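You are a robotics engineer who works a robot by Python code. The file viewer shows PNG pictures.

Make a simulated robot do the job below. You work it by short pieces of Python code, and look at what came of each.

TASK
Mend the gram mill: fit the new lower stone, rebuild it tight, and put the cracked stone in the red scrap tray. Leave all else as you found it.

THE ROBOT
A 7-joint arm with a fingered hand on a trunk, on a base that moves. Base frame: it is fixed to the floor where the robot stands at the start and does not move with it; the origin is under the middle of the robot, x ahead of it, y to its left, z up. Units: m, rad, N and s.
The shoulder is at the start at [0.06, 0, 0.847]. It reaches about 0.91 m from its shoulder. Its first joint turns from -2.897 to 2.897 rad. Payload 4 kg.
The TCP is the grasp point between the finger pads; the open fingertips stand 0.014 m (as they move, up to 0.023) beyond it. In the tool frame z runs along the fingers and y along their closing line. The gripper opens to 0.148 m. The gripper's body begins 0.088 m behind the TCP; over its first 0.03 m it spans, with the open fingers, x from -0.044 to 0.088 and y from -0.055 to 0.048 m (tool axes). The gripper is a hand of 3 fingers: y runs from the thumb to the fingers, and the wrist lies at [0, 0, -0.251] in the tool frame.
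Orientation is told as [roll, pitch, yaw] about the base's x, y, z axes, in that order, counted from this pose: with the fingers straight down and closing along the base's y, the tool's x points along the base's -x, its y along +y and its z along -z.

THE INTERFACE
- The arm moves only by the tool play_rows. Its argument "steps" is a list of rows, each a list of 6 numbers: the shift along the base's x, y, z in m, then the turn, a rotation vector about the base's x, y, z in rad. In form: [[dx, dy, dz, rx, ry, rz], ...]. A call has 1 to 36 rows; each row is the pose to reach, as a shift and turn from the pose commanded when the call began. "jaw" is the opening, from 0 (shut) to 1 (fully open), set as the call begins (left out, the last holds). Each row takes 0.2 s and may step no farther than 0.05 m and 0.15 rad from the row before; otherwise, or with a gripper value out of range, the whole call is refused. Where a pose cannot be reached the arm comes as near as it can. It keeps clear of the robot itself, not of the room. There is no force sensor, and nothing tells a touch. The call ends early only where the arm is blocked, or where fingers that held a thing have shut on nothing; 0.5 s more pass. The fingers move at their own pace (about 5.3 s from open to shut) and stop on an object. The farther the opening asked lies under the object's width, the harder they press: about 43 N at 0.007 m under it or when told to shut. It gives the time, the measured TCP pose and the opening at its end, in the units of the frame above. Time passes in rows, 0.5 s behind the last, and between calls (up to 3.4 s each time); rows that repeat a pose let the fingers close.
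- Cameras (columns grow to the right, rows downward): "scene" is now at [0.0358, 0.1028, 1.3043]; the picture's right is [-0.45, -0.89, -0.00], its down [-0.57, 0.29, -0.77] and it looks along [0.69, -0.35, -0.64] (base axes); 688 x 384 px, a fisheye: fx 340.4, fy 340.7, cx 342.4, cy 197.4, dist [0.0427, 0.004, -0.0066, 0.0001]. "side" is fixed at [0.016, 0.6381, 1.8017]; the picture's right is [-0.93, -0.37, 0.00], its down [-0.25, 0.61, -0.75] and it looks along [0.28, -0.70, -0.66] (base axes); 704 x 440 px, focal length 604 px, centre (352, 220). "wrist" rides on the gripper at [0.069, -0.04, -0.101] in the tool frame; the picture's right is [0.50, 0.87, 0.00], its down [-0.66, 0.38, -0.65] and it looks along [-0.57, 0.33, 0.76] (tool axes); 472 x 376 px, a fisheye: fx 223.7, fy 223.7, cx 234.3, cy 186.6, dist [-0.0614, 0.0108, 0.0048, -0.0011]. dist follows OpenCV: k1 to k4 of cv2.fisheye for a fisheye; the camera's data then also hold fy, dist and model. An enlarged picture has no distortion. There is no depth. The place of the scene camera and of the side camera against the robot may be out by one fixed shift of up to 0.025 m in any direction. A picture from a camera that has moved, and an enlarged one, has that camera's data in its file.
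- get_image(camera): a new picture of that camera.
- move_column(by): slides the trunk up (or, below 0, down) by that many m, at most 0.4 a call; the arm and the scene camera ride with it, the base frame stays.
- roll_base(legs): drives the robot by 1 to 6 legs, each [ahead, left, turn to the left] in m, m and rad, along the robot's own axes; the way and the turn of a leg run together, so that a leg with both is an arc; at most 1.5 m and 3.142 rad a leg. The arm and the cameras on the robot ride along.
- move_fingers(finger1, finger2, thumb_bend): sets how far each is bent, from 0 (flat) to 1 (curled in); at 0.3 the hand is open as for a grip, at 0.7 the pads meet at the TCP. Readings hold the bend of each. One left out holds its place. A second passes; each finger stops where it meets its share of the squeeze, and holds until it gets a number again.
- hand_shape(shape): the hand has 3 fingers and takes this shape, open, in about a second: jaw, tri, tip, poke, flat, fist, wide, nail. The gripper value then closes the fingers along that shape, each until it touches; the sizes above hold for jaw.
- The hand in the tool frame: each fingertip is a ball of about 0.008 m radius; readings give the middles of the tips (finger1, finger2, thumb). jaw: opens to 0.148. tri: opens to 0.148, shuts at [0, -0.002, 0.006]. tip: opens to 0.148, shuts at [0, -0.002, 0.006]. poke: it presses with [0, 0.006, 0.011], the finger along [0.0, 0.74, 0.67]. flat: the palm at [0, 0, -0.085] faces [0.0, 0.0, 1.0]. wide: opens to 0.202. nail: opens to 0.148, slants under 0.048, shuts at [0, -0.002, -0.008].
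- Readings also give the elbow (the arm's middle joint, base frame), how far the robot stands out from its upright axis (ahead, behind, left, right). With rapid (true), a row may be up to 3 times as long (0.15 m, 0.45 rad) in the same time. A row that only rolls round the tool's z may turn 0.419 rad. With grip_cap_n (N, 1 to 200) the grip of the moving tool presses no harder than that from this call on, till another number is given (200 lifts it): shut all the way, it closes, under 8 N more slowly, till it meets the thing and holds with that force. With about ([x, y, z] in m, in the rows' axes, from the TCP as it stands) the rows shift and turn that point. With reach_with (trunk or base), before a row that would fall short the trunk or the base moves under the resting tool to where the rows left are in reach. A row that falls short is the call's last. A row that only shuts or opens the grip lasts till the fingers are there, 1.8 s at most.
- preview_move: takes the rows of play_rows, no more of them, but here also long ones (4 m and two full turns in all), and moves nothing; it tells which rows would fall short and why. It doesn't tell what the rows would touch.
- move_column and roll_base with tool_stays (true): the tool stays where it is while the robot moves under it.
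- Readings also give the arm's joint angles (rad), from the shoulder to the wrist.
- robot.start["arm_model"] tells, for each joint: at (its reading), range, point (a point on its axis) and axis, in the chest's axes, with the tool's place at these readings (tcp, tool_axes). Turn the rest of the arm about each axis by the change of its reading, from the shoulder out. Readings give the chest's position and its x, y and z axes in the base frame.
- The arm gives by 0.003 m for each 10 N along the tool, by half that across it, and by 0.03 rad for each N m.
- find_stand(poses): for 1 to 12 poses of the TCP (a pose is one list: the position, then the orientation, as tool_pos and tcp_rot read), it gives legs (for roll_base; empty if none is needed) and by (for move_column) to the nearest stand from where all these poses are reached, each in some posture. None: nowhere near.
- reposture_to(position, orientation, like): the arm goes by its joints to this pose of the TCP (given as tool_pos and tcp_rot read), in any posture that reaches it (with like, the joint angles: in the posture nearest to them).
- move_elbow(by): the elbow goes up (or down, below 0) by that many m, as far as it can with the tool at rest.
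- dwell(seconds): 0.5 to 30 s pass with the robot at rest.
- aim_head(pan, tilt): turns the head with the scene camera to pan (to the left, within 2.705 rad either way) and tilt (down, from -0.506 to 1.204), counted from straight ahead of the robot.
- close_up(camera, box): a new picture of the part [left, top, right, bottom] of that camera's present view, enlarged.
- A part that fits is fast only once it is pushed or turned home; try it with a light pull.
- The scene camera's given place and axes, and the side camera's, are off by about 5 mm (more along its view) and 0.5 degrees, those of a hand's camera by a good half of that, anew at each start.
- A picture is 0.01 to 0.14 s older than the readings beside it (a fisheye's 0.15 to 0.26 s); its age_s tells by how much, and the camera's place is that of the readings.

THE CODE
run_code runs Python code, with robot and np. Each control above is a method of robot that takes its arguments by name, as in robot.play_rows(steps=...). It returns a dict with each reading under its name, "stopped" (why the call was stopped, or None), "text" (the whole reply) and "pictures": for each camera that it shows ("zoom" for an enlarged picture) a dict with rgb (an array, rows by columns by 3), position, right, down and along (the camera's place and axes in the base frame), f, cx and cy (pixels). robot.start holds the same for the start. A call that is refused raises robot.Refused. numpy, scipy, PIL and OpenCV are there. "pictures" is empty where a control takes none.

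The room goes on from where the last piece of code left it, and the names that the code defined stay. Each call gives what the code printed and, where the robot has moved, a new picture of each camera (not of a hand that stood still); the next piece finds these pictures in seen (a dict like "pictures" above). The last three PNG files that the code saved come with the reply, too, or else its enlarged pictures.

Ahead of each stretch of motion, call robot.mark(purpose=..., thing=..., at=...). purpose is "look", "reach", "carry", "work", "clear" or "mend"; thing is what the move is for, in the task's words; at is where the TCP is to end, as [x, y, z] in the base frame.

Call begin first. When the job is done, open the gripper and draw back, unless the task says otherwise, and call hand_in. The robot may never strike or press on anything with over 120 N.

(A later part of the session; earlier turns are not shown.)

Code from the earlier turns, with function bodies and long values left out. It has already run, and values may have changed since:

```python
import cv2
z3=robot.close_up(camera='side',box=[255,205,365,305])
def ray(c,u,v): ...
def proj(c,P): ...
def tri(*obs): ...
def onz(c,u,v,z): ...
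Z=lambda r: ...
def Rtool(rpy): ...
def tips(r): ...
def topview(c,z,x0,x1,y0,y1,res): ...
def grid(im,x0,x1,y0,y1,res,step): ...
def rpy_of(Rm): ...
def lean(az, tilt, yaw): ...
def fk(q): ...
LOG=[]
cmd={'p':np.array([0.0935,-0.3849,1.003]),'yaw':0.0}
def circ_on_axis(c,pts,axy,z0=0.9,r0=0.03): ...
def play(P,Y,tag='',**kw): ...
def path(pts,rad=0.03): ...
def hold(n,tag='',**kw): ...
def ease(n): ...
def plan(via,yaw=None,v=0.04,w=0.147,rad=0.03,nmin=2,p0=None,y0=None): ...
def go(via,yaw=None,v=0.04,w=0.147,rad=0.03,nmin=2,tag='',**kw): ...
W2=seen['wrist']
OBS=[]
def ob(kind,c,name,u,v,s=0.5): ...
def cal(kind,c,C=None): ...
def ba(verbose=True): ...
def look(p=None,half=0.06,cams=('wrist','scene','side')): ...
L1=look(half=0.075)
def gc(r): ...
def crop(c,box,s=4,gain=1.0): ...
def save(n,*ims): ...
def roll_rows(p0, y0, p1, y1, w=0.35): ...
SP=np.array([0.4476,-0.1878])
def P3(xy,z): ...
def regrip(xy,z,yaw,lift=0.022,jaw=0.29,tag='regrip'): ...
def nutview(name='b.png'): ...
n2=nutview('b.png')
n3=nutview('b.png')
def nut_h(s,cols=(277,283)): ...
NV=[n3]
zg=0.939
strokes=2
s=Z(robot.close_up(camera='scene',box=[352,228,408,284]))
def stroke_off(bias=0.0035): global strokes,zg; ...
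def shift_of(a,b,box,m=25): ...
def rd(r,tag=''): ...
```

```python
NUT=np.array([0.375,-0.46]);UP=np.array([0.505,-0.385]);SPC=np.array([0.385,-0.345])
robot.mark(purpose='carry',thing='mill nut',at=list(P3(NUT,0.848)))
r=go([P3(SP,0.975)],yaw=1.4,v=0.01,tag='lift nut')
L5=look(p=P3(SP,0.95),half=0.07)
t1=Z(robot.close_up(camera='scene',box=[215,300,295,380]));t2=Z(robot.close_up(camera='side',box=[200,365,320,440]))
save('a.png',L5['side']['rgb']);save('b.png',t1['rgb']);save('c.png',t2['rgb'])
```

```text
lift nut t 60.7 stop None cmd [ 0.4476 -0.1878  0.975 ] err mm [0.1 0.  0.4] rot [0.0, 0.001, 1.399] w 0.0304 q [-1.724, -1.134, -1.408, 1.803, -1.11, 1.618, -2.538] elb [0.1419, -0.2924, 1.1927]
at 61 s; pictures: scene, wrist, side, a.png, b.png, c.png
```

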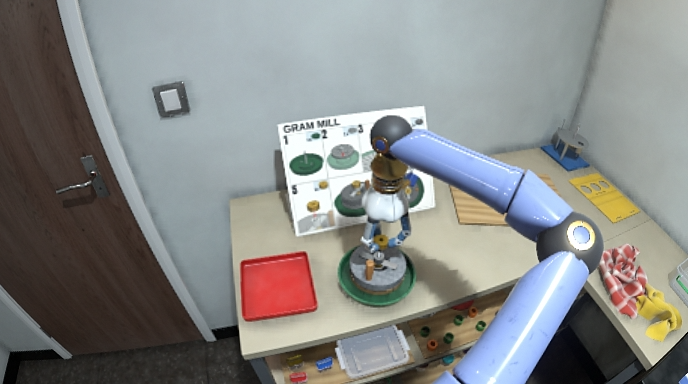

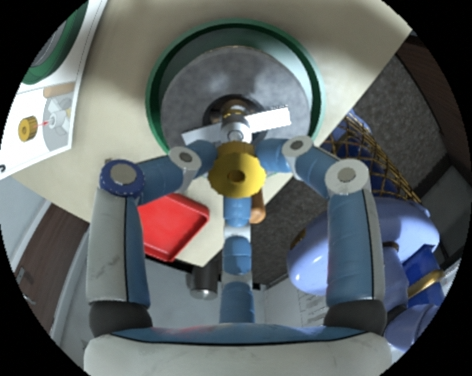

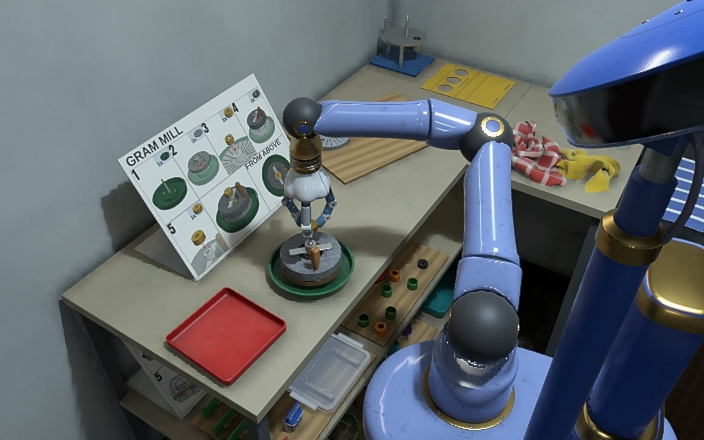

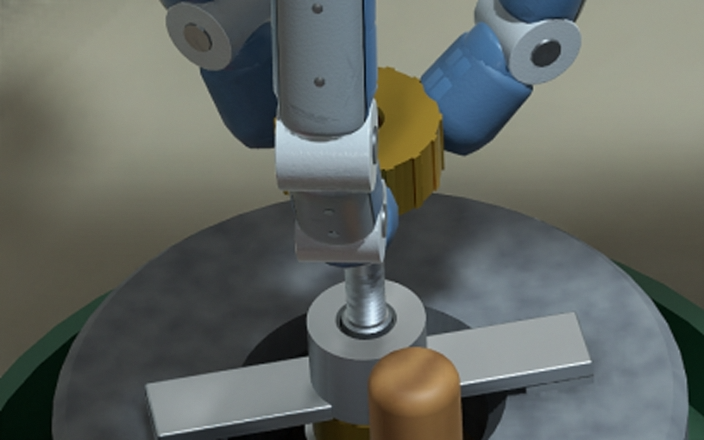

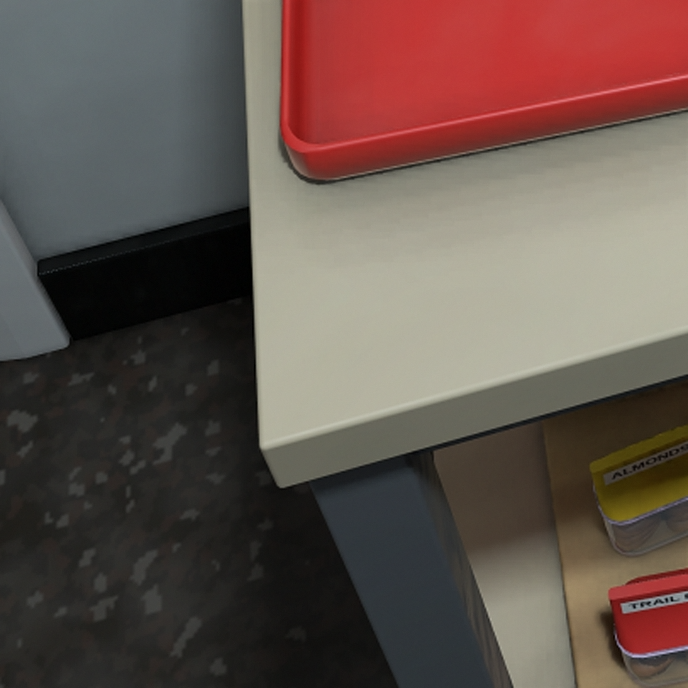

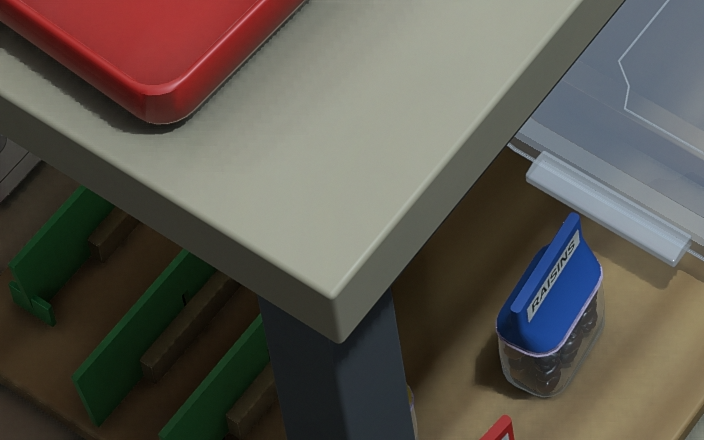

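```python
print('corner',tri((cal('scene',t1),262,447),(cal('side',t2),333,295)))
def zoom_at(k,p,half,c=None):
    c=c or robot.get_image(camera=k)['pictures'][k];cc=cal(k,c);p=np.array(p)
    u,v=proj(cc,p)[0];d=np.linalg.norm(p-cc['position']);h=c['f']*np.arctan(half/d)
    H,Wd=c['rgb'].shape[:2];hv=h*(0.625 if k=='side' else 1)
    z=Z(robot.close_up(camera=k,box=[int(max(0,u-h)),int(max(0,v-hv)),int(min(Wd,u+h)),int(min(H,v+hv))]))
    z['cmd']=(cmd['p'].copy(),cmd['yaw']);return z
pc=[0.665,-0.07,0.834]
k1=zoom_at('scene',pc,0.08);k2=zoom_at('side',pc,0.1);k3=zoom_at('wrist',pc,0.07)
pb=[0.55,-0.49,0.834]
k4=zoom_at('scene',pb,0.12);k5=zoom_at('side',pb,0.13)
save('a.png',crop(k1,(108,108,580,548),1),crop(k2,(116,0,588,440),1),crop(k3,(0,0,472,440),1))
save('b.png',k4['rgb']);save('c.png',k5['rgb'])
```

```text
corner (array([0.3909, 0.1633, 0.8404]), [0.0001949561834812401, 0.00019495618348108176])
at 61 s; pictures: a.png, b.png, c.png
```

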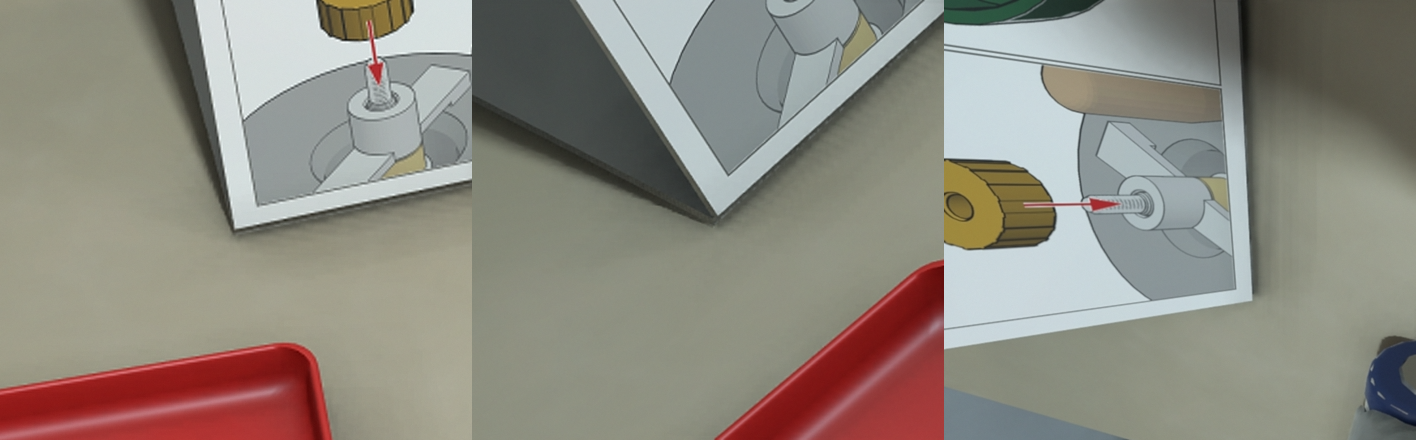

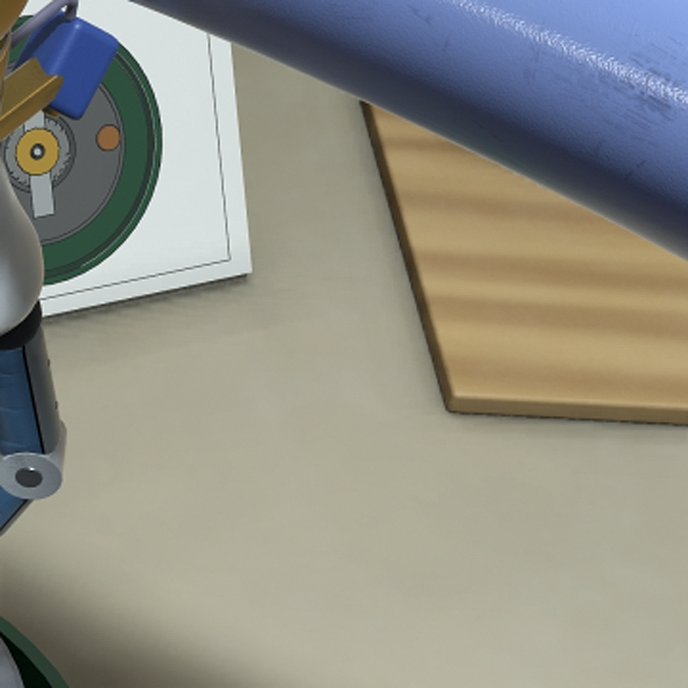

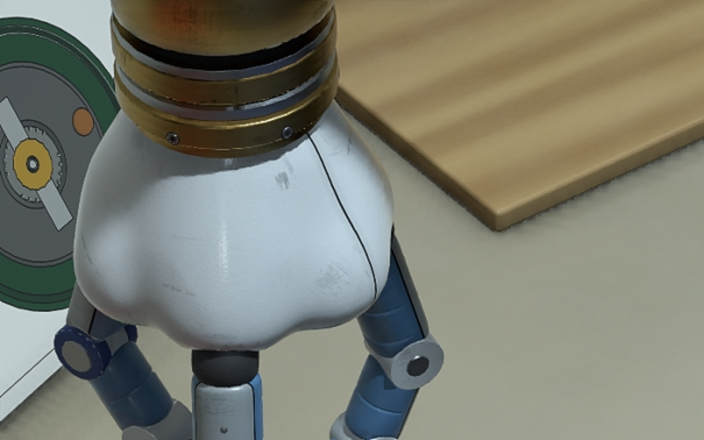

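```python
CO=np.array([0.0693,-0.04,-0.101]);CA=np.array([[0.5,0.866,0],[-0.6555,0.3785,-0.6535],[-0.566,0.3268,0.757]])
def wfix(c,p=None,yaw=None):
    if p is None: p,yaw=c['cmd']
    d=dict(c);Rt=Rtool([0,0,yaw]);d['position']=np.array(p)+Rt@CO
    d['right'],d['down'],d['along']=[Rt@a for a in CA];return d
for i,o in enumerate(OBS):
    if o[0]=='wrist':
        near=np.linalg.norm(o[1]['position']-W2['position'])<0.01
        OBS[i]=(o[0],wfix(o[1],*(([0.447,-0.195,1.0],-3.3) if near else ([0.0935,-0.3849,1.003],0))),*o[2:])
ob('scene',k1,'card',341,338,.6);ob('side',k2,'card',363,217,.6);ob('wrist',wfix(k3),'card',308,300,.7)
ob('scene',k1,'card2',366,313,.6);ob('side',k2,'card2',374,175,.6);ob('wrist',wfix(k3),'card2',292,289,.7)
ob('scene',k4,'board',448,411,.8);ob('side',k5,'board',496,230,.8)
ob('scene',k4,'dot',37.5,152,.5);ob('side',k5,'dot',32.5,164,.5)
ob('scene',t1,'corner',262,447,.8);ob('side',t2,'corner',333,295,.8);ob('wrist',wfix(W2,[0.447,-0.195,1.0],-3.3),'corner',23,88,3)
ob('wrist',wfix(L1['wrist'],[0.4472,-0.1884,0.9395],-3.9),'sp',235,240,0.5);ob('scene',L1['scene'],'sp',346,340,0.5);ob('side',L1['side'],'sp',357.5,220,0.5)
ba()
```

```text
bar1 [ 0.4022 -0.1889  0.9083] [0.0005 0.0006 0.0009]
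bar2 [ 0.4044 -0.1734  0.9087] [0.0005 0.0006 0.0009]
bar3 [ 0.4927 -0.1885  0.9086] [0.0007 0.0007 0.0011]
bar4 [ 0.49   -0.2037  0.9086] [0.0007 0.0008 0.0012]
board [ 0.4985 -0.4983  0.84  ] [0.0027 0.0043 0.0041]
card [ 0.6581 -0.0643  0.8466] [0.0011 0.0008 0.0013]
card2 [ 0.6594 -0.0743  0.853 ] [0.0011 0.0008 0.0013]
corner [0.391  0.1637 0.8405] [0.0013 0.001  0.0021]
dot [ 0.6335 -0.401   0.9001] [0.002  0.0021 0.0022]
hole1 [ 0.6205 -0.6364  0.8621] [0.0024 0.0024 0.002 ]
hole2 [ 0.6196 -0.7006  0.8618] [0.0027 0.0027 0.0021]
hub [ 0.6203 -0.6683  0.8803] [0.0025 0.0025 0.002 ]
knob [ 0.4381 -0.2407  0.9532] [0.001  0.001  0.0012]
sp [ 0.4475 -0.1886  0.9407] [0.0005 0.0005 0.0007]
{'scene': array([-0.002 ,  0.0001, -0.0053, -0.0025, -0.0023, -0.0022]), 'side': array([-0.0003, -0.0007,  0.0099, -0.0004,  0.003 , -0.0005]), 'wrist': array([-0.0001,  0.0004,  0.0047,  0.0024, -0.0053,  0.0016]), 'shift': array([ 0.0076, -0.0005, -0.0029])}
rms 0.5410652681370974 [('wrist', array([ 0.0232, -0.3439,  0.9964]), np.float64(1.5)), ('wrist', array([ 0.4762, -0.2208,  0.9936]), np.float64(1.3)), ('scene', 'bar2', np.float64(1.2)), ('wrist', 'sp', np.float64(1.1))]
at 61 s; pictures: none, as the robot has not moved
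```

```python
TZ=0.840
def carry(via,end,yaw=None,slow=0.012,vs=0.005,v=0.04,rad=0.04,tag='',pre=None,**kw):
    end=np.array(end,float);a=end+[0,0,slow];P=[];Y=[]
    p0,y0=cmd['p'],cmd['yaw']
    if pre is not None:
        P+=[np.array(p,float) for p in pre];Y+=[y0]*len(pre);p0=P[-1]
    P1,Y1=plan(list(via)+[a],yaw,v=v,rad=rad,p0=p0,y0=y0);P+=P1;Y+=Y1
    if slow>0:
        n=int(np.ceil(slow/vs))
        for i in range(1,n+1): P.append(a+(end-a)*(1-(1-i/n)**1.4));Y.append(Y[-1])
    return play(P,Y,tag,**kw)
robot.mark(purpose='carry',thing='mill nut',at=list(P3(NUT,0.8535)))
r=carry([[0.42,-0.29,0.972],P3(NUT,0.92)],P3(NUT,0.8535),yaw=0.75,rad=0.05,tag='nut down')
L6=look(half=0.05)
```

```text
nut down t 63.6 stop None cmd [ 0.375  -0.46    0.8535] err mm [-0.6 -0.2  0.7] rot [0.001, 0.004, 0.754] w 0.0305 q [-1.527, -1.274, -1.792, 1.351, -1.232, 1.431, -2.644] elb [0.0792, -0.3227, 1.1377]
at 64 s; pictures: scene, wrist, side, 138_zoom.png, 140_zoom.png, 142_zoom.png
```

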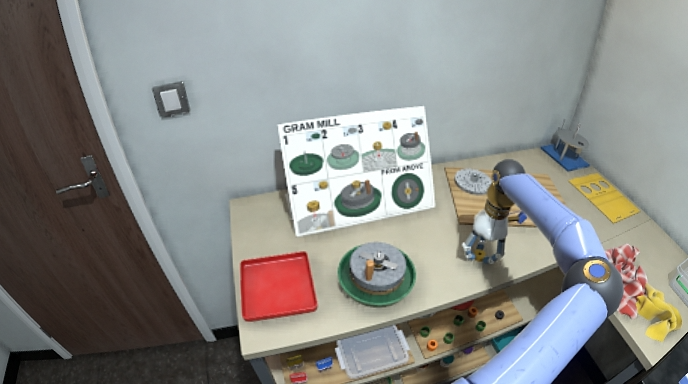

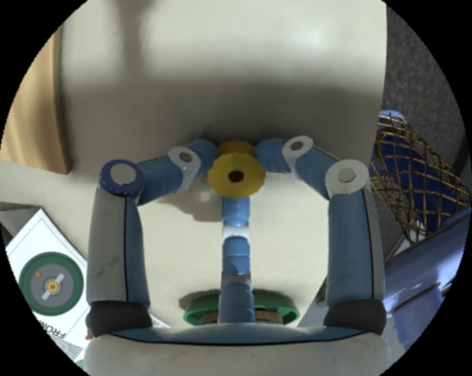

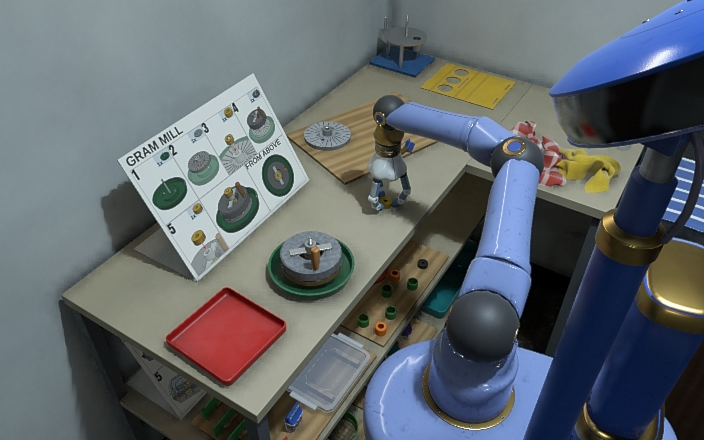

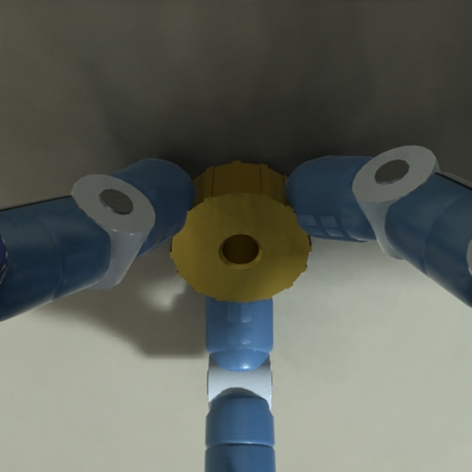

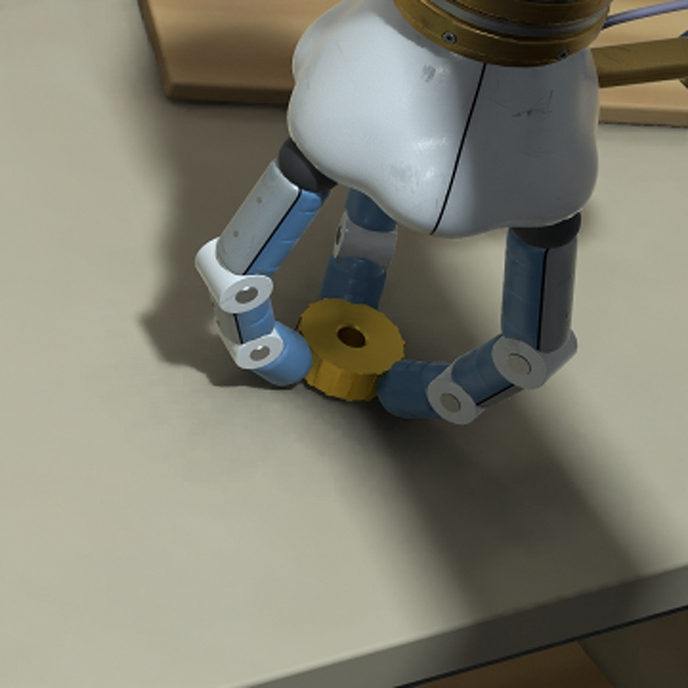

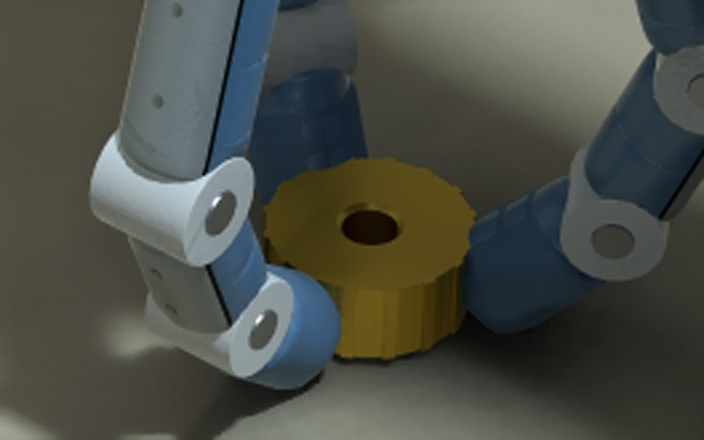

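```python
m1=zoom_at('scene',P3(SP,0.92),0.08);m2=zoom_at('side',P3(SP,0.92),0.11)
```

```text
at 64 s; pictures: 145_zoom.png, 147_zoom.png
```

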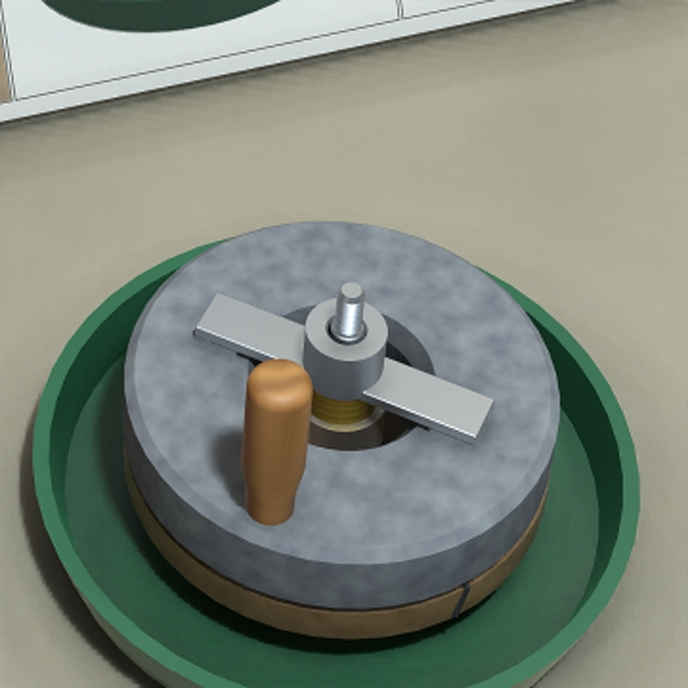

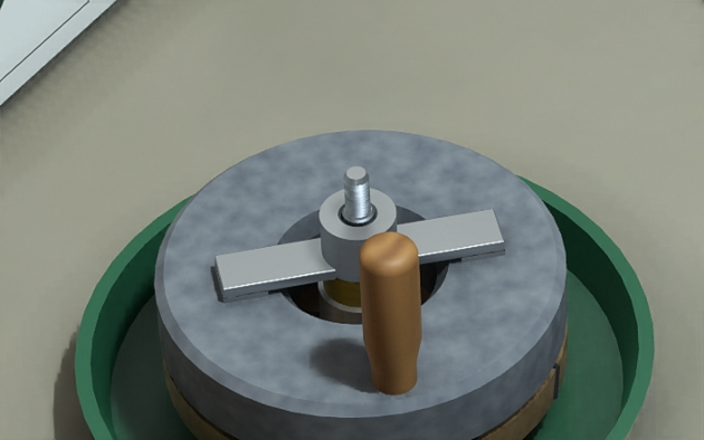

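```python
cs,cd=cal('scene',m1),cal('side',m2)
sp=tri((cs,351,290),(cd,356.5,172))[0];print('sp',sp,onz(cd,356.5,172,0.9407),onz(cal('side',Z(z3)),352.5,143,0.9407))
def z_on_axis(c,u,v,xy):
    o,d=ray(c,u,v);t=((np.array(xy[:2])-o[:2])@d[:2])/(d[:2]@d[:2]);return (o+t*d)[2]
ax_s=onz(cs,351,290,0.9407);ax_d=onz(cd,356.5,172,0.9407)
print('hub top',z_on_axis(cs,346,328,ax_s),z_on_axis(cd,358,212,ax_d))
e1=(onz(cd,215,257,0.9085)+onz(cd,222,290,0.9085))/2;e2=(onz(cd,493,209,0.9085)+onz(cd,504,241,0.9085))/2
hz=np.arctan2(*(e1-e2)[1::-1])+np.pi/2;print('handle az',np.degrees(hz),(e1+e2)/2)
print('up bot',circ_on_axis(cs,[(340,609),(250,594),(450,590),(180,552),(520,540)],ax_s[:2],0.88,0.065),'low bot',circ_on_axis(cs,[(340,639),(250,625),(450,617),(180,584),(520,568)],ax_s[:2],0.87,0.065))
print('nut',tri((cal('scene',L6['scene']),351,335),(cal('side',L6['side']),370,223),(cal('wrist',wfix(L6['wrist'],cmd['p'],cmd['yaw'])),241,251)))
robot.mark(purpose='clear',thing='mill nut',at=list(P3(NUT,0.89)))
r=hold(1,jaw=0.29,tag='release nut')
robot.mark(purpose='reach',thing='upper stone',at=list(P3(SP,0.9235)))
yh=hz-np.pi/2
r=carry([P3(NUT,0.93),[0.42,-0.29,0.98],P3(SP,0.98)],P3(SP,0.9235),yaw=yh,slow=0.02,vs=0.01,rad=[0.04,0.04,0.02],tag='at upper hub')
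L7=look(half=0.06)
```

```text
sp [ 0.447  -0.1882  0.9418] [ 0.4476 -0.1894  0.9407] [ 0.4475 -0.1889  0.9407]
hub top 0.9239752473824793 0.9237222856131436
handle az 126.20017332735789 [ 0.4477 -0.1884  0.9085]
up bot (array([0.877 , 0.0649]), np.float64(0.0013224444999603846)) low bot (array([0.8644, 0.0662]), np.float64(0.0013530156681887395))
nut (array([ 0.3745, -0.4609,  0.8556]), [0.0008040754230226061, 0.000686443972075526, 0.0003190396308739008])
release nut t 65.1 stop None cmd [ 0.375  -0.46    0.8535] err mm [-0.9 -0.1  1. ] rot [0.003, 0.006, 0.754] w 0.0449 q [-1.527, -1.274, -1.792, 1.349, -1.232, 1.433, -2.644] elb [0.0792, -0.3227, 1.1377]
at upper hub t 68.3 stop None cmd [ 0.4476 -0.1878  0.9235] err mm [ 0.3 -0.2 -0.2] rot [0.0, -0.002, 0.636] w 0.0435 q [-1.724, -0.97, -1.667, 1.878, -1.011, 1.321, -1.848] elb [0.1369, -0.272, 1.2343]
at 68 s; pictures: scene, wrist, side, 151_zoom.png, 153_zoom.png, 155_zoom.png
```

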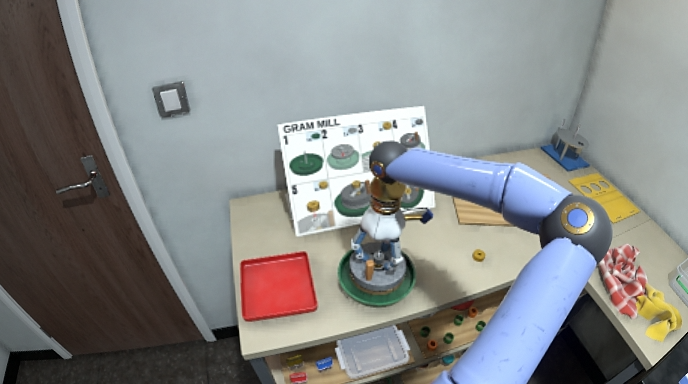

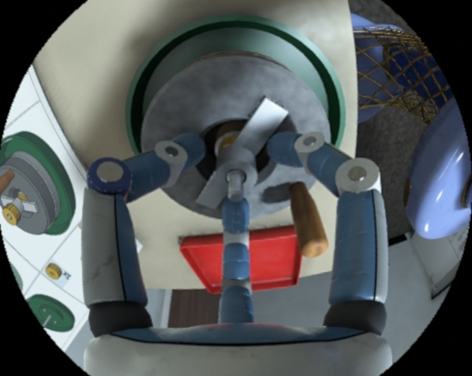

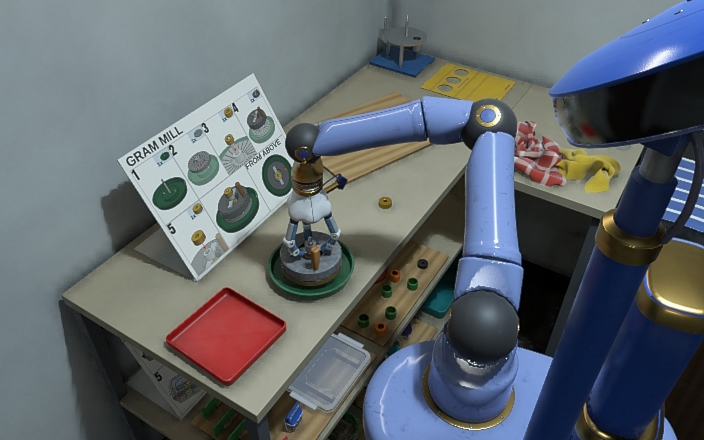

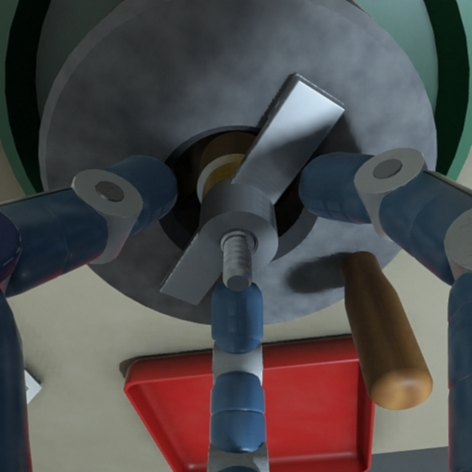

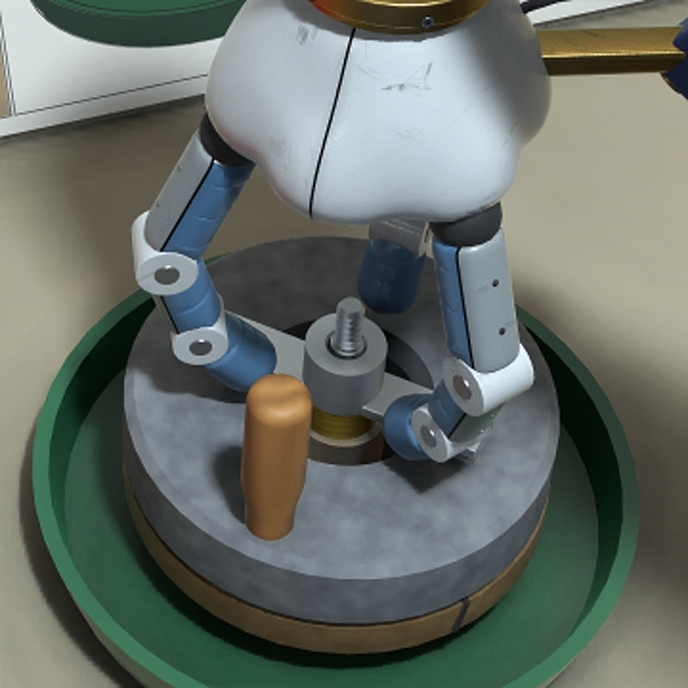

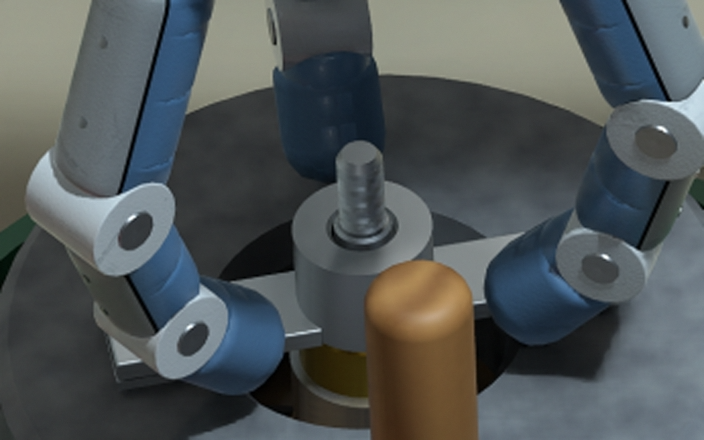

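```python
r=play([P3(SP,0.9217)]*8,[cmd['yaw']]*8,'grip upper',jaw=0.08,grip_cap_n=28);print(gc(r),r['fingertips'])
wa=Z(robot.close_up(camera='wrist',box=[150,80,330,260]))
robot.mark(purpose='carry',thing='upper stone',at=list(P3(UP,0.885)))
if 0.017<r['gripper_width']<0.028:
    r=go([P3(SP,0.947)],v=0.006,tag='lift upper');print(gc(r),r['fingertips'])
L8=look(p=P3(SP,0.92),half=0.1,cams=('scene','side'))
wb=Z(robot.close_up(camera='wrist',box=[150,80,330,260]))
save('a.png',wa['rgb'],wb['rgb']);save('b.png',L8['scene']['rgb']);save('c.png',L8['side']['rgb'])
```

```text
grip upper t 70.1 stop None cmd [ 0.4476 -0.1878  0.9217] err mm [-0.7  1.5  0. ] rot [0.002, -0.002, 0.636] w 0.0273 q [-1.724, -0.972, -1.67, 1.883, -1.014, 1.316, -1.847] elb [0.1372, -0.2715, 1.2316]
(array([0.0017, 0.0004]), np.float64(0.016187980221541894)) [[0.0106, 0.0099, 0.0027], [-0.0126, 0.0112, 0.0028], [0.0001, -0.0168, 0.004]]
lift upper t 71.7 stop None cmd [ 0.4476 -0.1878  0.947 ] err mm [-0.6  0.5 -1. ] rot [0.002, 0.003, 0.63] w 0.0273 q [-1.712, -0.941, -1.63, 1.848, -0.969, 1.365, -1.866] elb [0.1346, -0.2694, 1.2396]
(array([0.0015, 0.    ]), np.float64(0.016381357641529697)) [[0.0117, 0.0092, 0.0029], [-0.0132, 0.0103, 0.0028], [0.0001, -0.0172, 0.0039]]
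at 72 s; pictures: scene, wrist, side, a.png, b.png, c.png
```

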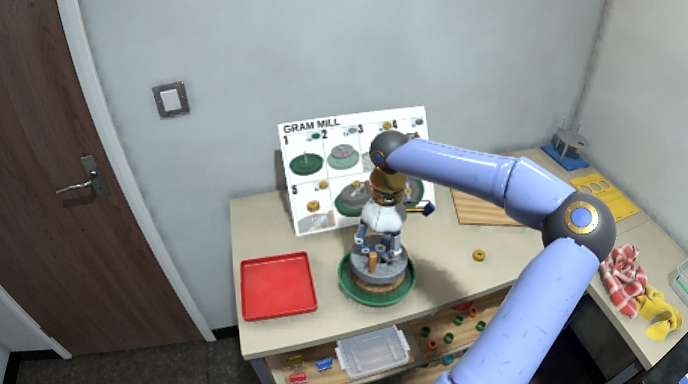

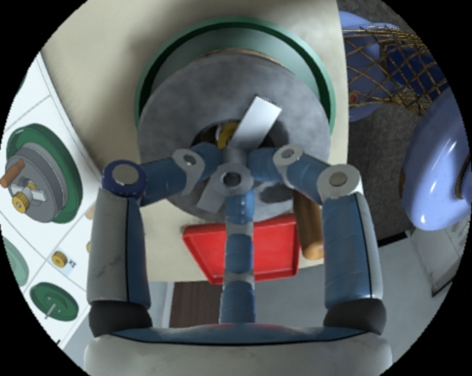

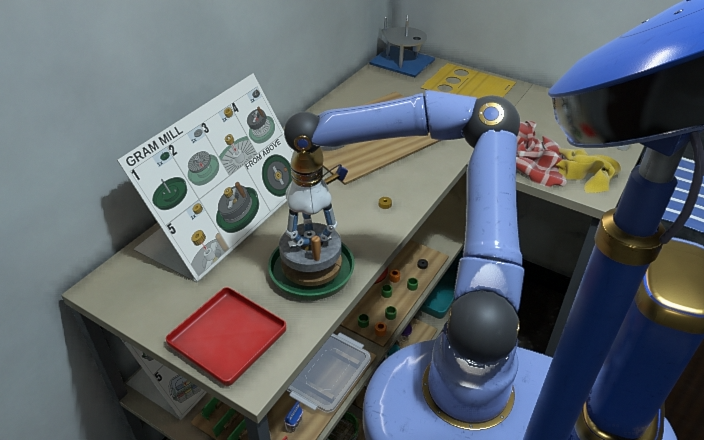

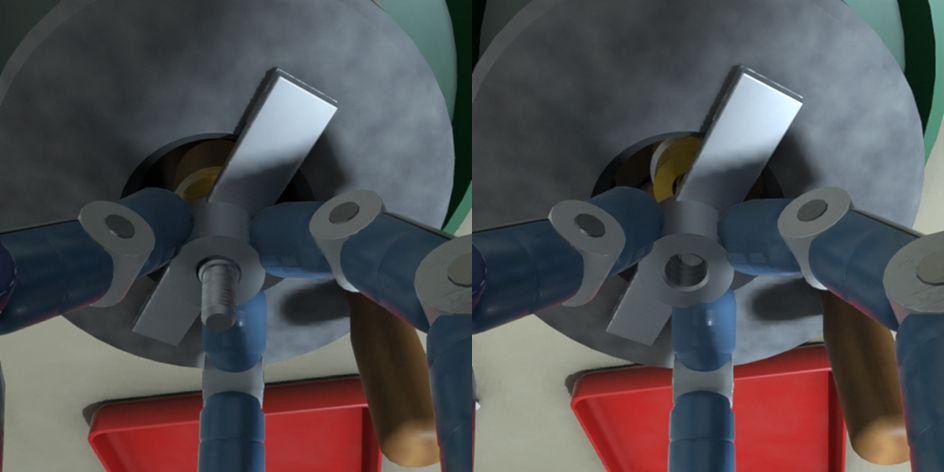

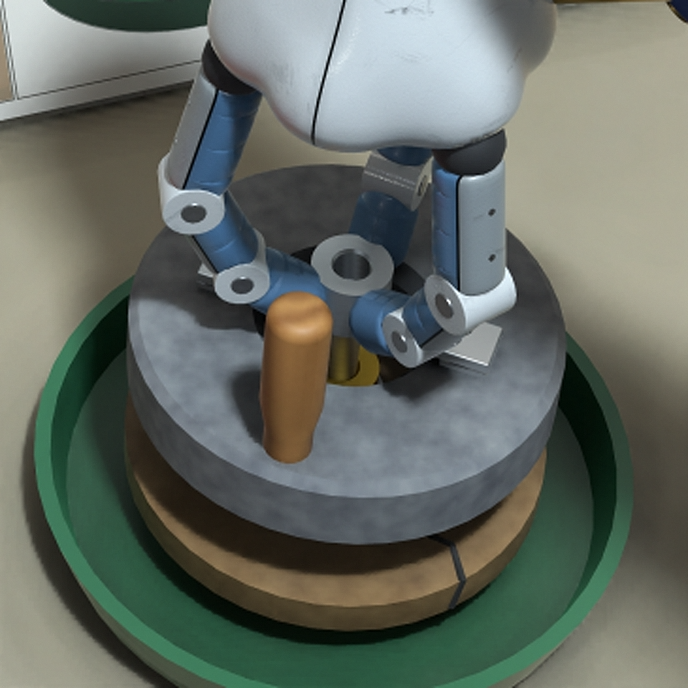

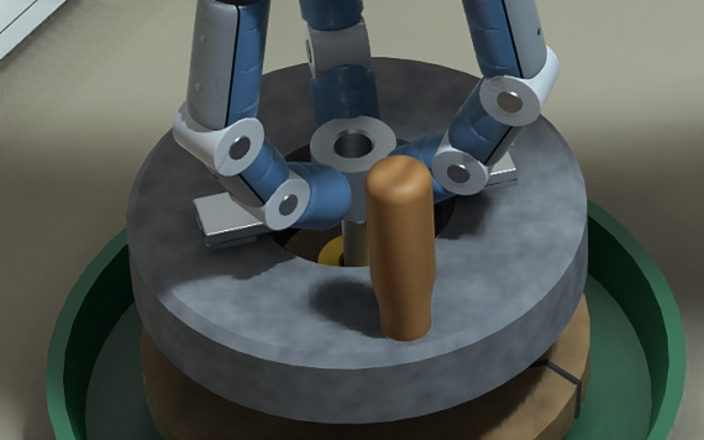

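```python
r=carry([P3(SP,1.002),P3(UP,1.002)],P3(UP,0.8848),yaw=-0.45,v=0.03,slow=0.012,vs=0.005,rad=[0.025,0.06],tag='upper down')
L9=look(p=P3(UP,0.87),half=0.1,cams=('scene','side'))
wc=Z(robot.close_up(camera='wrist',box=[150,80,330,260]))
m3=zoom_at('scene',P3(SP,0.89),0.08);m4=zoom_at('side',P3(SP,0.89),0.11)
save('a.png',crop(wc,(0,0,472,440),1),L9['side']['rgb']);save('b.png',m3['rgb']);save('c.png',m4['rgb'])
```

```text
upper down t 75.2 stop None cmd [ 0.505  -0.385   0.8848] err mm [ 0.7  0.2 -0.3] rot [0.001, 0.001, -0.453] w 0.0282 q [-1.916, -1.154, -1.988, 1.141, -1.012, 1.401, -1.342] elb [0.1958, -0.2836, 1.173]
at 75 s; pictures: scene, wrist, side, a.png, b.png, c.png
```

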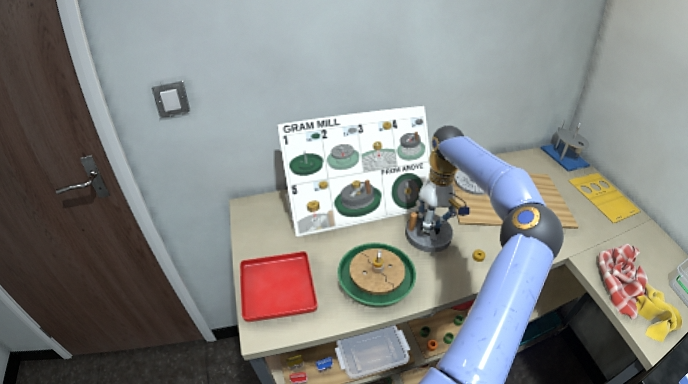

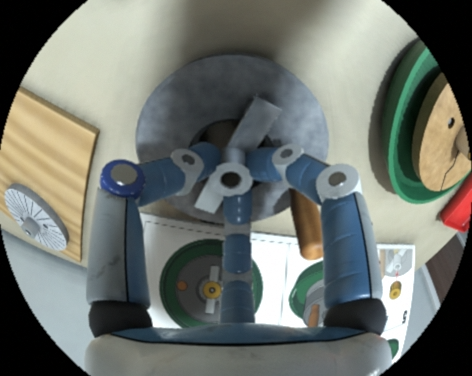

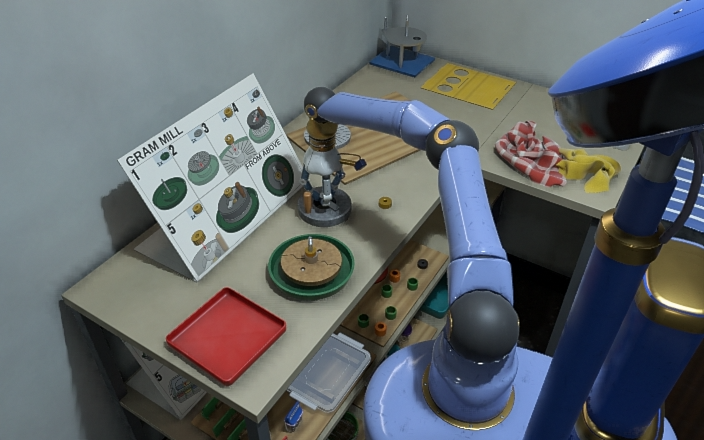

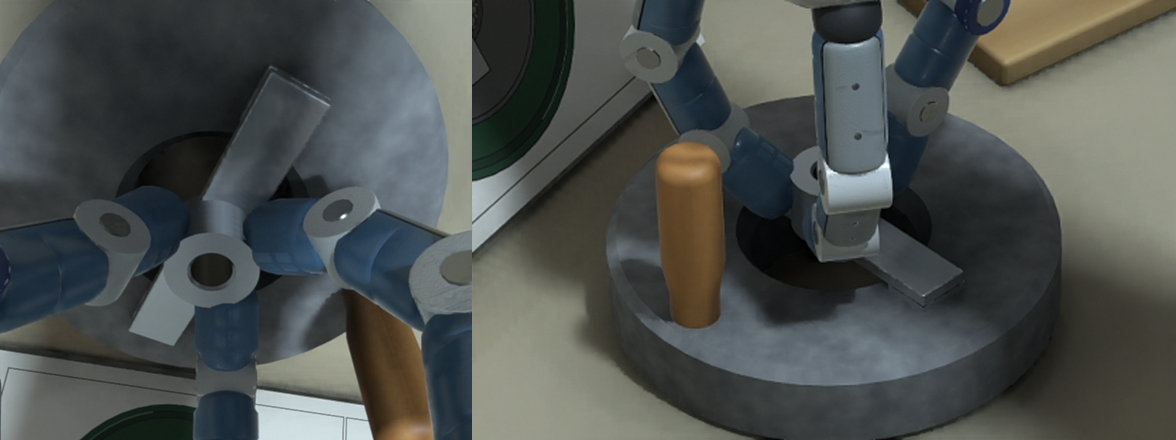

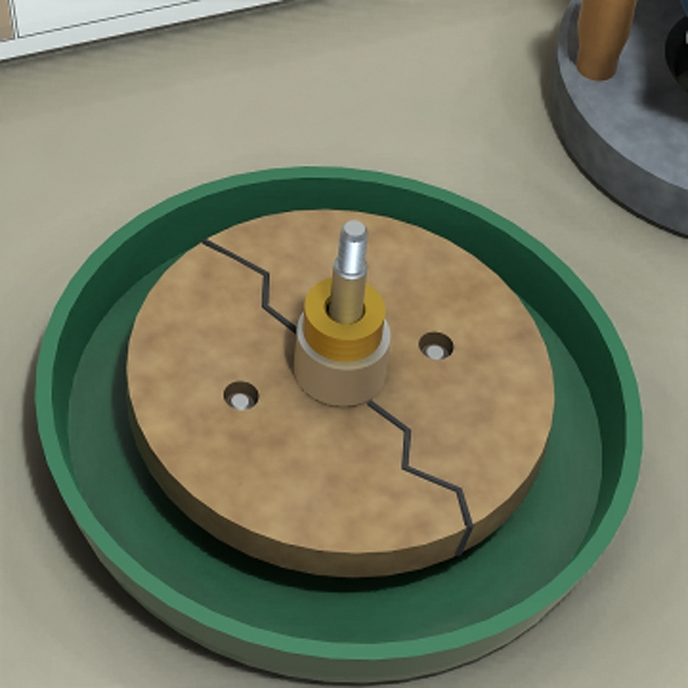

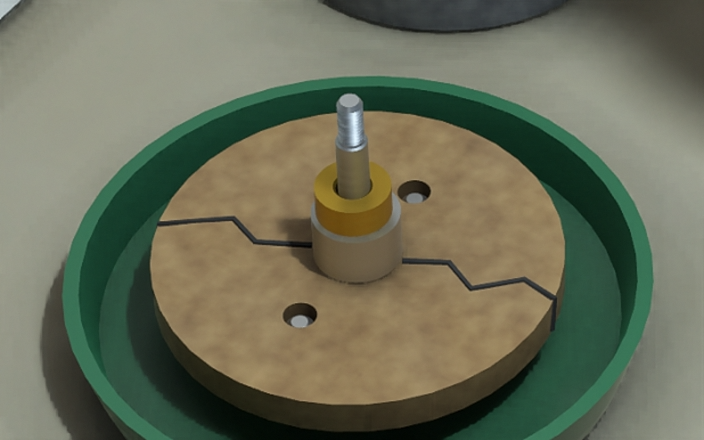

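```python
cs,cd=cal('scene',m3),cal('side',m4)
ax_s=onz(cs,354,228,0.9407);ax_d=onz(cd,349,100.5,0.9407);print(ax_s,ax_d)
print('spacer top',z_on_axis(cs,345,309,ax_s),z_on_axis(cd,353,185,ax_d),tri((cs,345,309),(cd,353,185)))
print('spacer circ',circ_on_axis(cd,[(314,186),(392,185),(353,213)],ax_d[:2],0.9,0.012))
print('hub top',circ_on_axis(cd,[(311,213),(401,212),(356,244)],ax_d[:2],0.9,0.014),circ_on_axis(cs,[(296,336),(390,336),(343,371)],ax_s[:2],0.9,0.014))
print('stone top',circ_on_axis(cd,[(150,260),(565,255),(358,404),(358,111)],ax_d[:2],0.87,0.065),circ_on_axis(cs,[(127,370),(555,395),(340,553),(335,209)],ax_s[:2],0.87,0.065))
for c,a,b in ((cs,(241,395),(436,345.5)),(cd,(299.5,315),(414.5,192))):
    A,B=onz(c,*a,0.876),onz(c,*b,0.876);print('holes',A,B,np.linalg.norm(A-B),np.degrees(np.arctan2(*(A-B)[1::-1])))
for c,a,b in ((cs,(240,401.5),(435,352)),(cd,(299.5,321.5),(414.5,198.5))):
    A,B=onz(c,*a,0.873),onz(c,*b,0.873);print('pins',A,B,np.linalg.norm(A-B),np.degrees(np.arctan2(*(A-B)[1::-1])))
print('shoulder',z_on_axis(cs,350,266,ax_s),z_on_axis(cd,351.5,143,ax_d))
w7=zoom_at('wrist',[0.62,-0.668,0.865],0.09)
w8=zoom_at('wrist',[0.6,-0.45,0.87],0.16)
save('a.png',w7['rgb'],w8['rgb']);save('b.png',L9['scene']['rgb'])
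```

```text
[ 0.4477 -0.1887  0.9407] [ 0.4476 -0.1888  0.9407]
spacer top 0.9045486214041012 0.9051579787161181 (array([ 0.4477, -0.1886,  0.905 ]), [0.0002657096858130738, 0.0002657096858129814])
spacer circ (array([0.9049, 0.012 ]), np.float64(0.0003414706360988073))
hub top (array([0.8933, 0.0139]), np.float64(0.00012970444313931476)) (array([0.8933, 0.0141]), np.float64(2.243071091224784e-05))
stone top (array([0.876 , 0.0648]), np.float64(9.116221319369067e-05)) (array([0.8758, 0.065 ]), np.float64(0.00041528612636504425))
holes [ 0.4526 -0.1573  0.876 ] [ 0.4423 -0.2203  0.876 ] 0.06379268839968835 80.67356745926608
holes [ 0.4528 -0.1571  0.876 ] [ 0.4423 -0.22    0.876 ] 0.06376526706479985 80.47674090300431
pins [ 0.4526 -0.1571  0.873 ] [ 0.4422 -0.2202  0.873 ] 0.06391966833536919 80.63703158196773
pins [ 0.453  -0.1572  0.873 ] [ 0.4424 -0.2201  0.873 ] 0.06379210296112317 80.43062773888018
shoulder 0.9240286106159641 0.9229758277795842
at 75 s; pictures: a.png, b.png
```

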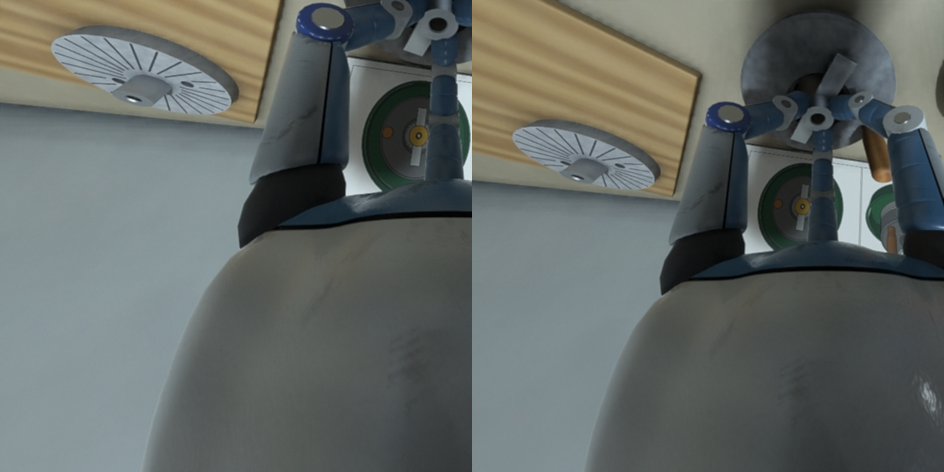

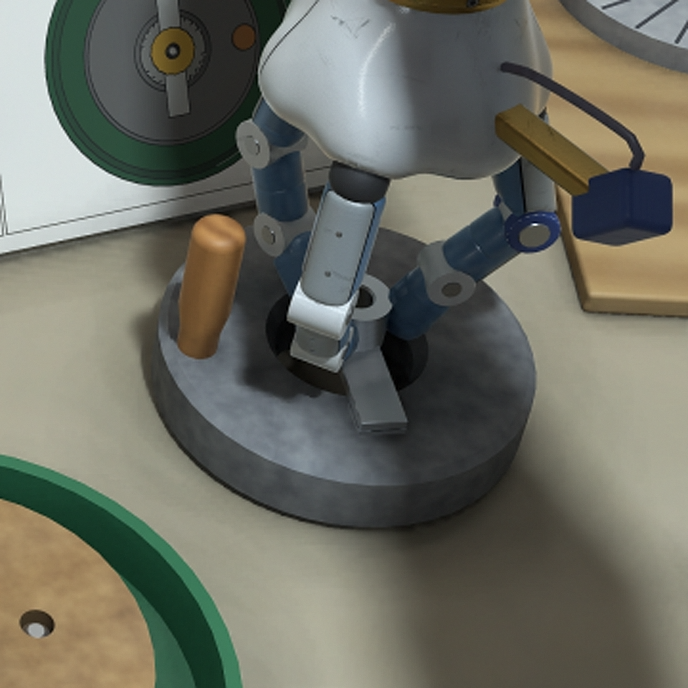

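```python
r=play([P3(UP,0.8833)],[cmd['yaw']],'settle')
robot.mark(purpose='clear',thing='upper stone',at=list(P3(UP,0.95)))
r=hold(1,jaw=0.26,tag='release upper')
wd=Z(robot.close_up(camera='wrist',box=[150,80,330,260]));wd['cmd']=(cmd['p'].copy(),cmd['yaw'])
SP=np.array([0.4476,-0.1881])
robot.mark(purpose='reach',thing='brass spacer',at=list(P3(SP,0.905)))
r=carry([P3(UP,0.975),P3(SP,0.975)],P3(SP,0.905),yaw=-0.7,slow=0.015,vs=0.01,rad=[0.04,0.03],tag='at spacer')
L10=look(half=0.05)
```

```text
settle t 75.5 stop None cmd [ 0.505  -0.385   0.8833] err mm [0.8 0.1 1.1] rot [0.001, 0.001, -0.451] w 0.0282 q [-1.918, -1.154, -1.988, 1.14, -1.012, 1.403, -1.342] elb [0.1958, -0.2836, 1.173]
release upper t 77.0 stop None cmd [ 0.505  -0.385   0.8833] err mm [ 0.7 -1.1  0.2] rot [0.001, 0.001, -0.451] w 0.0359 q [-1.916, -1.155, -1.988, 1.141, -1.012, 1.401, -1.344] elb [0.1994, -0.2856, 1.172]
at spacer t 79.8 stop None cmd [ 0.4476 -0.1881  0.905 ] err mm [0. 1. 0.] rot [-0.002, 0.003, -0.697] w 0.0385 q [-1.791, -0.808, -1.878, 1.897, -0.866, 1.131, -0.618] elb [0.1505, -0.2375, 1.2713]
at 80 s; pictures: scene, wrist, side, 186_zoom.png, 188_zoom.png, 190_zoom.png
```

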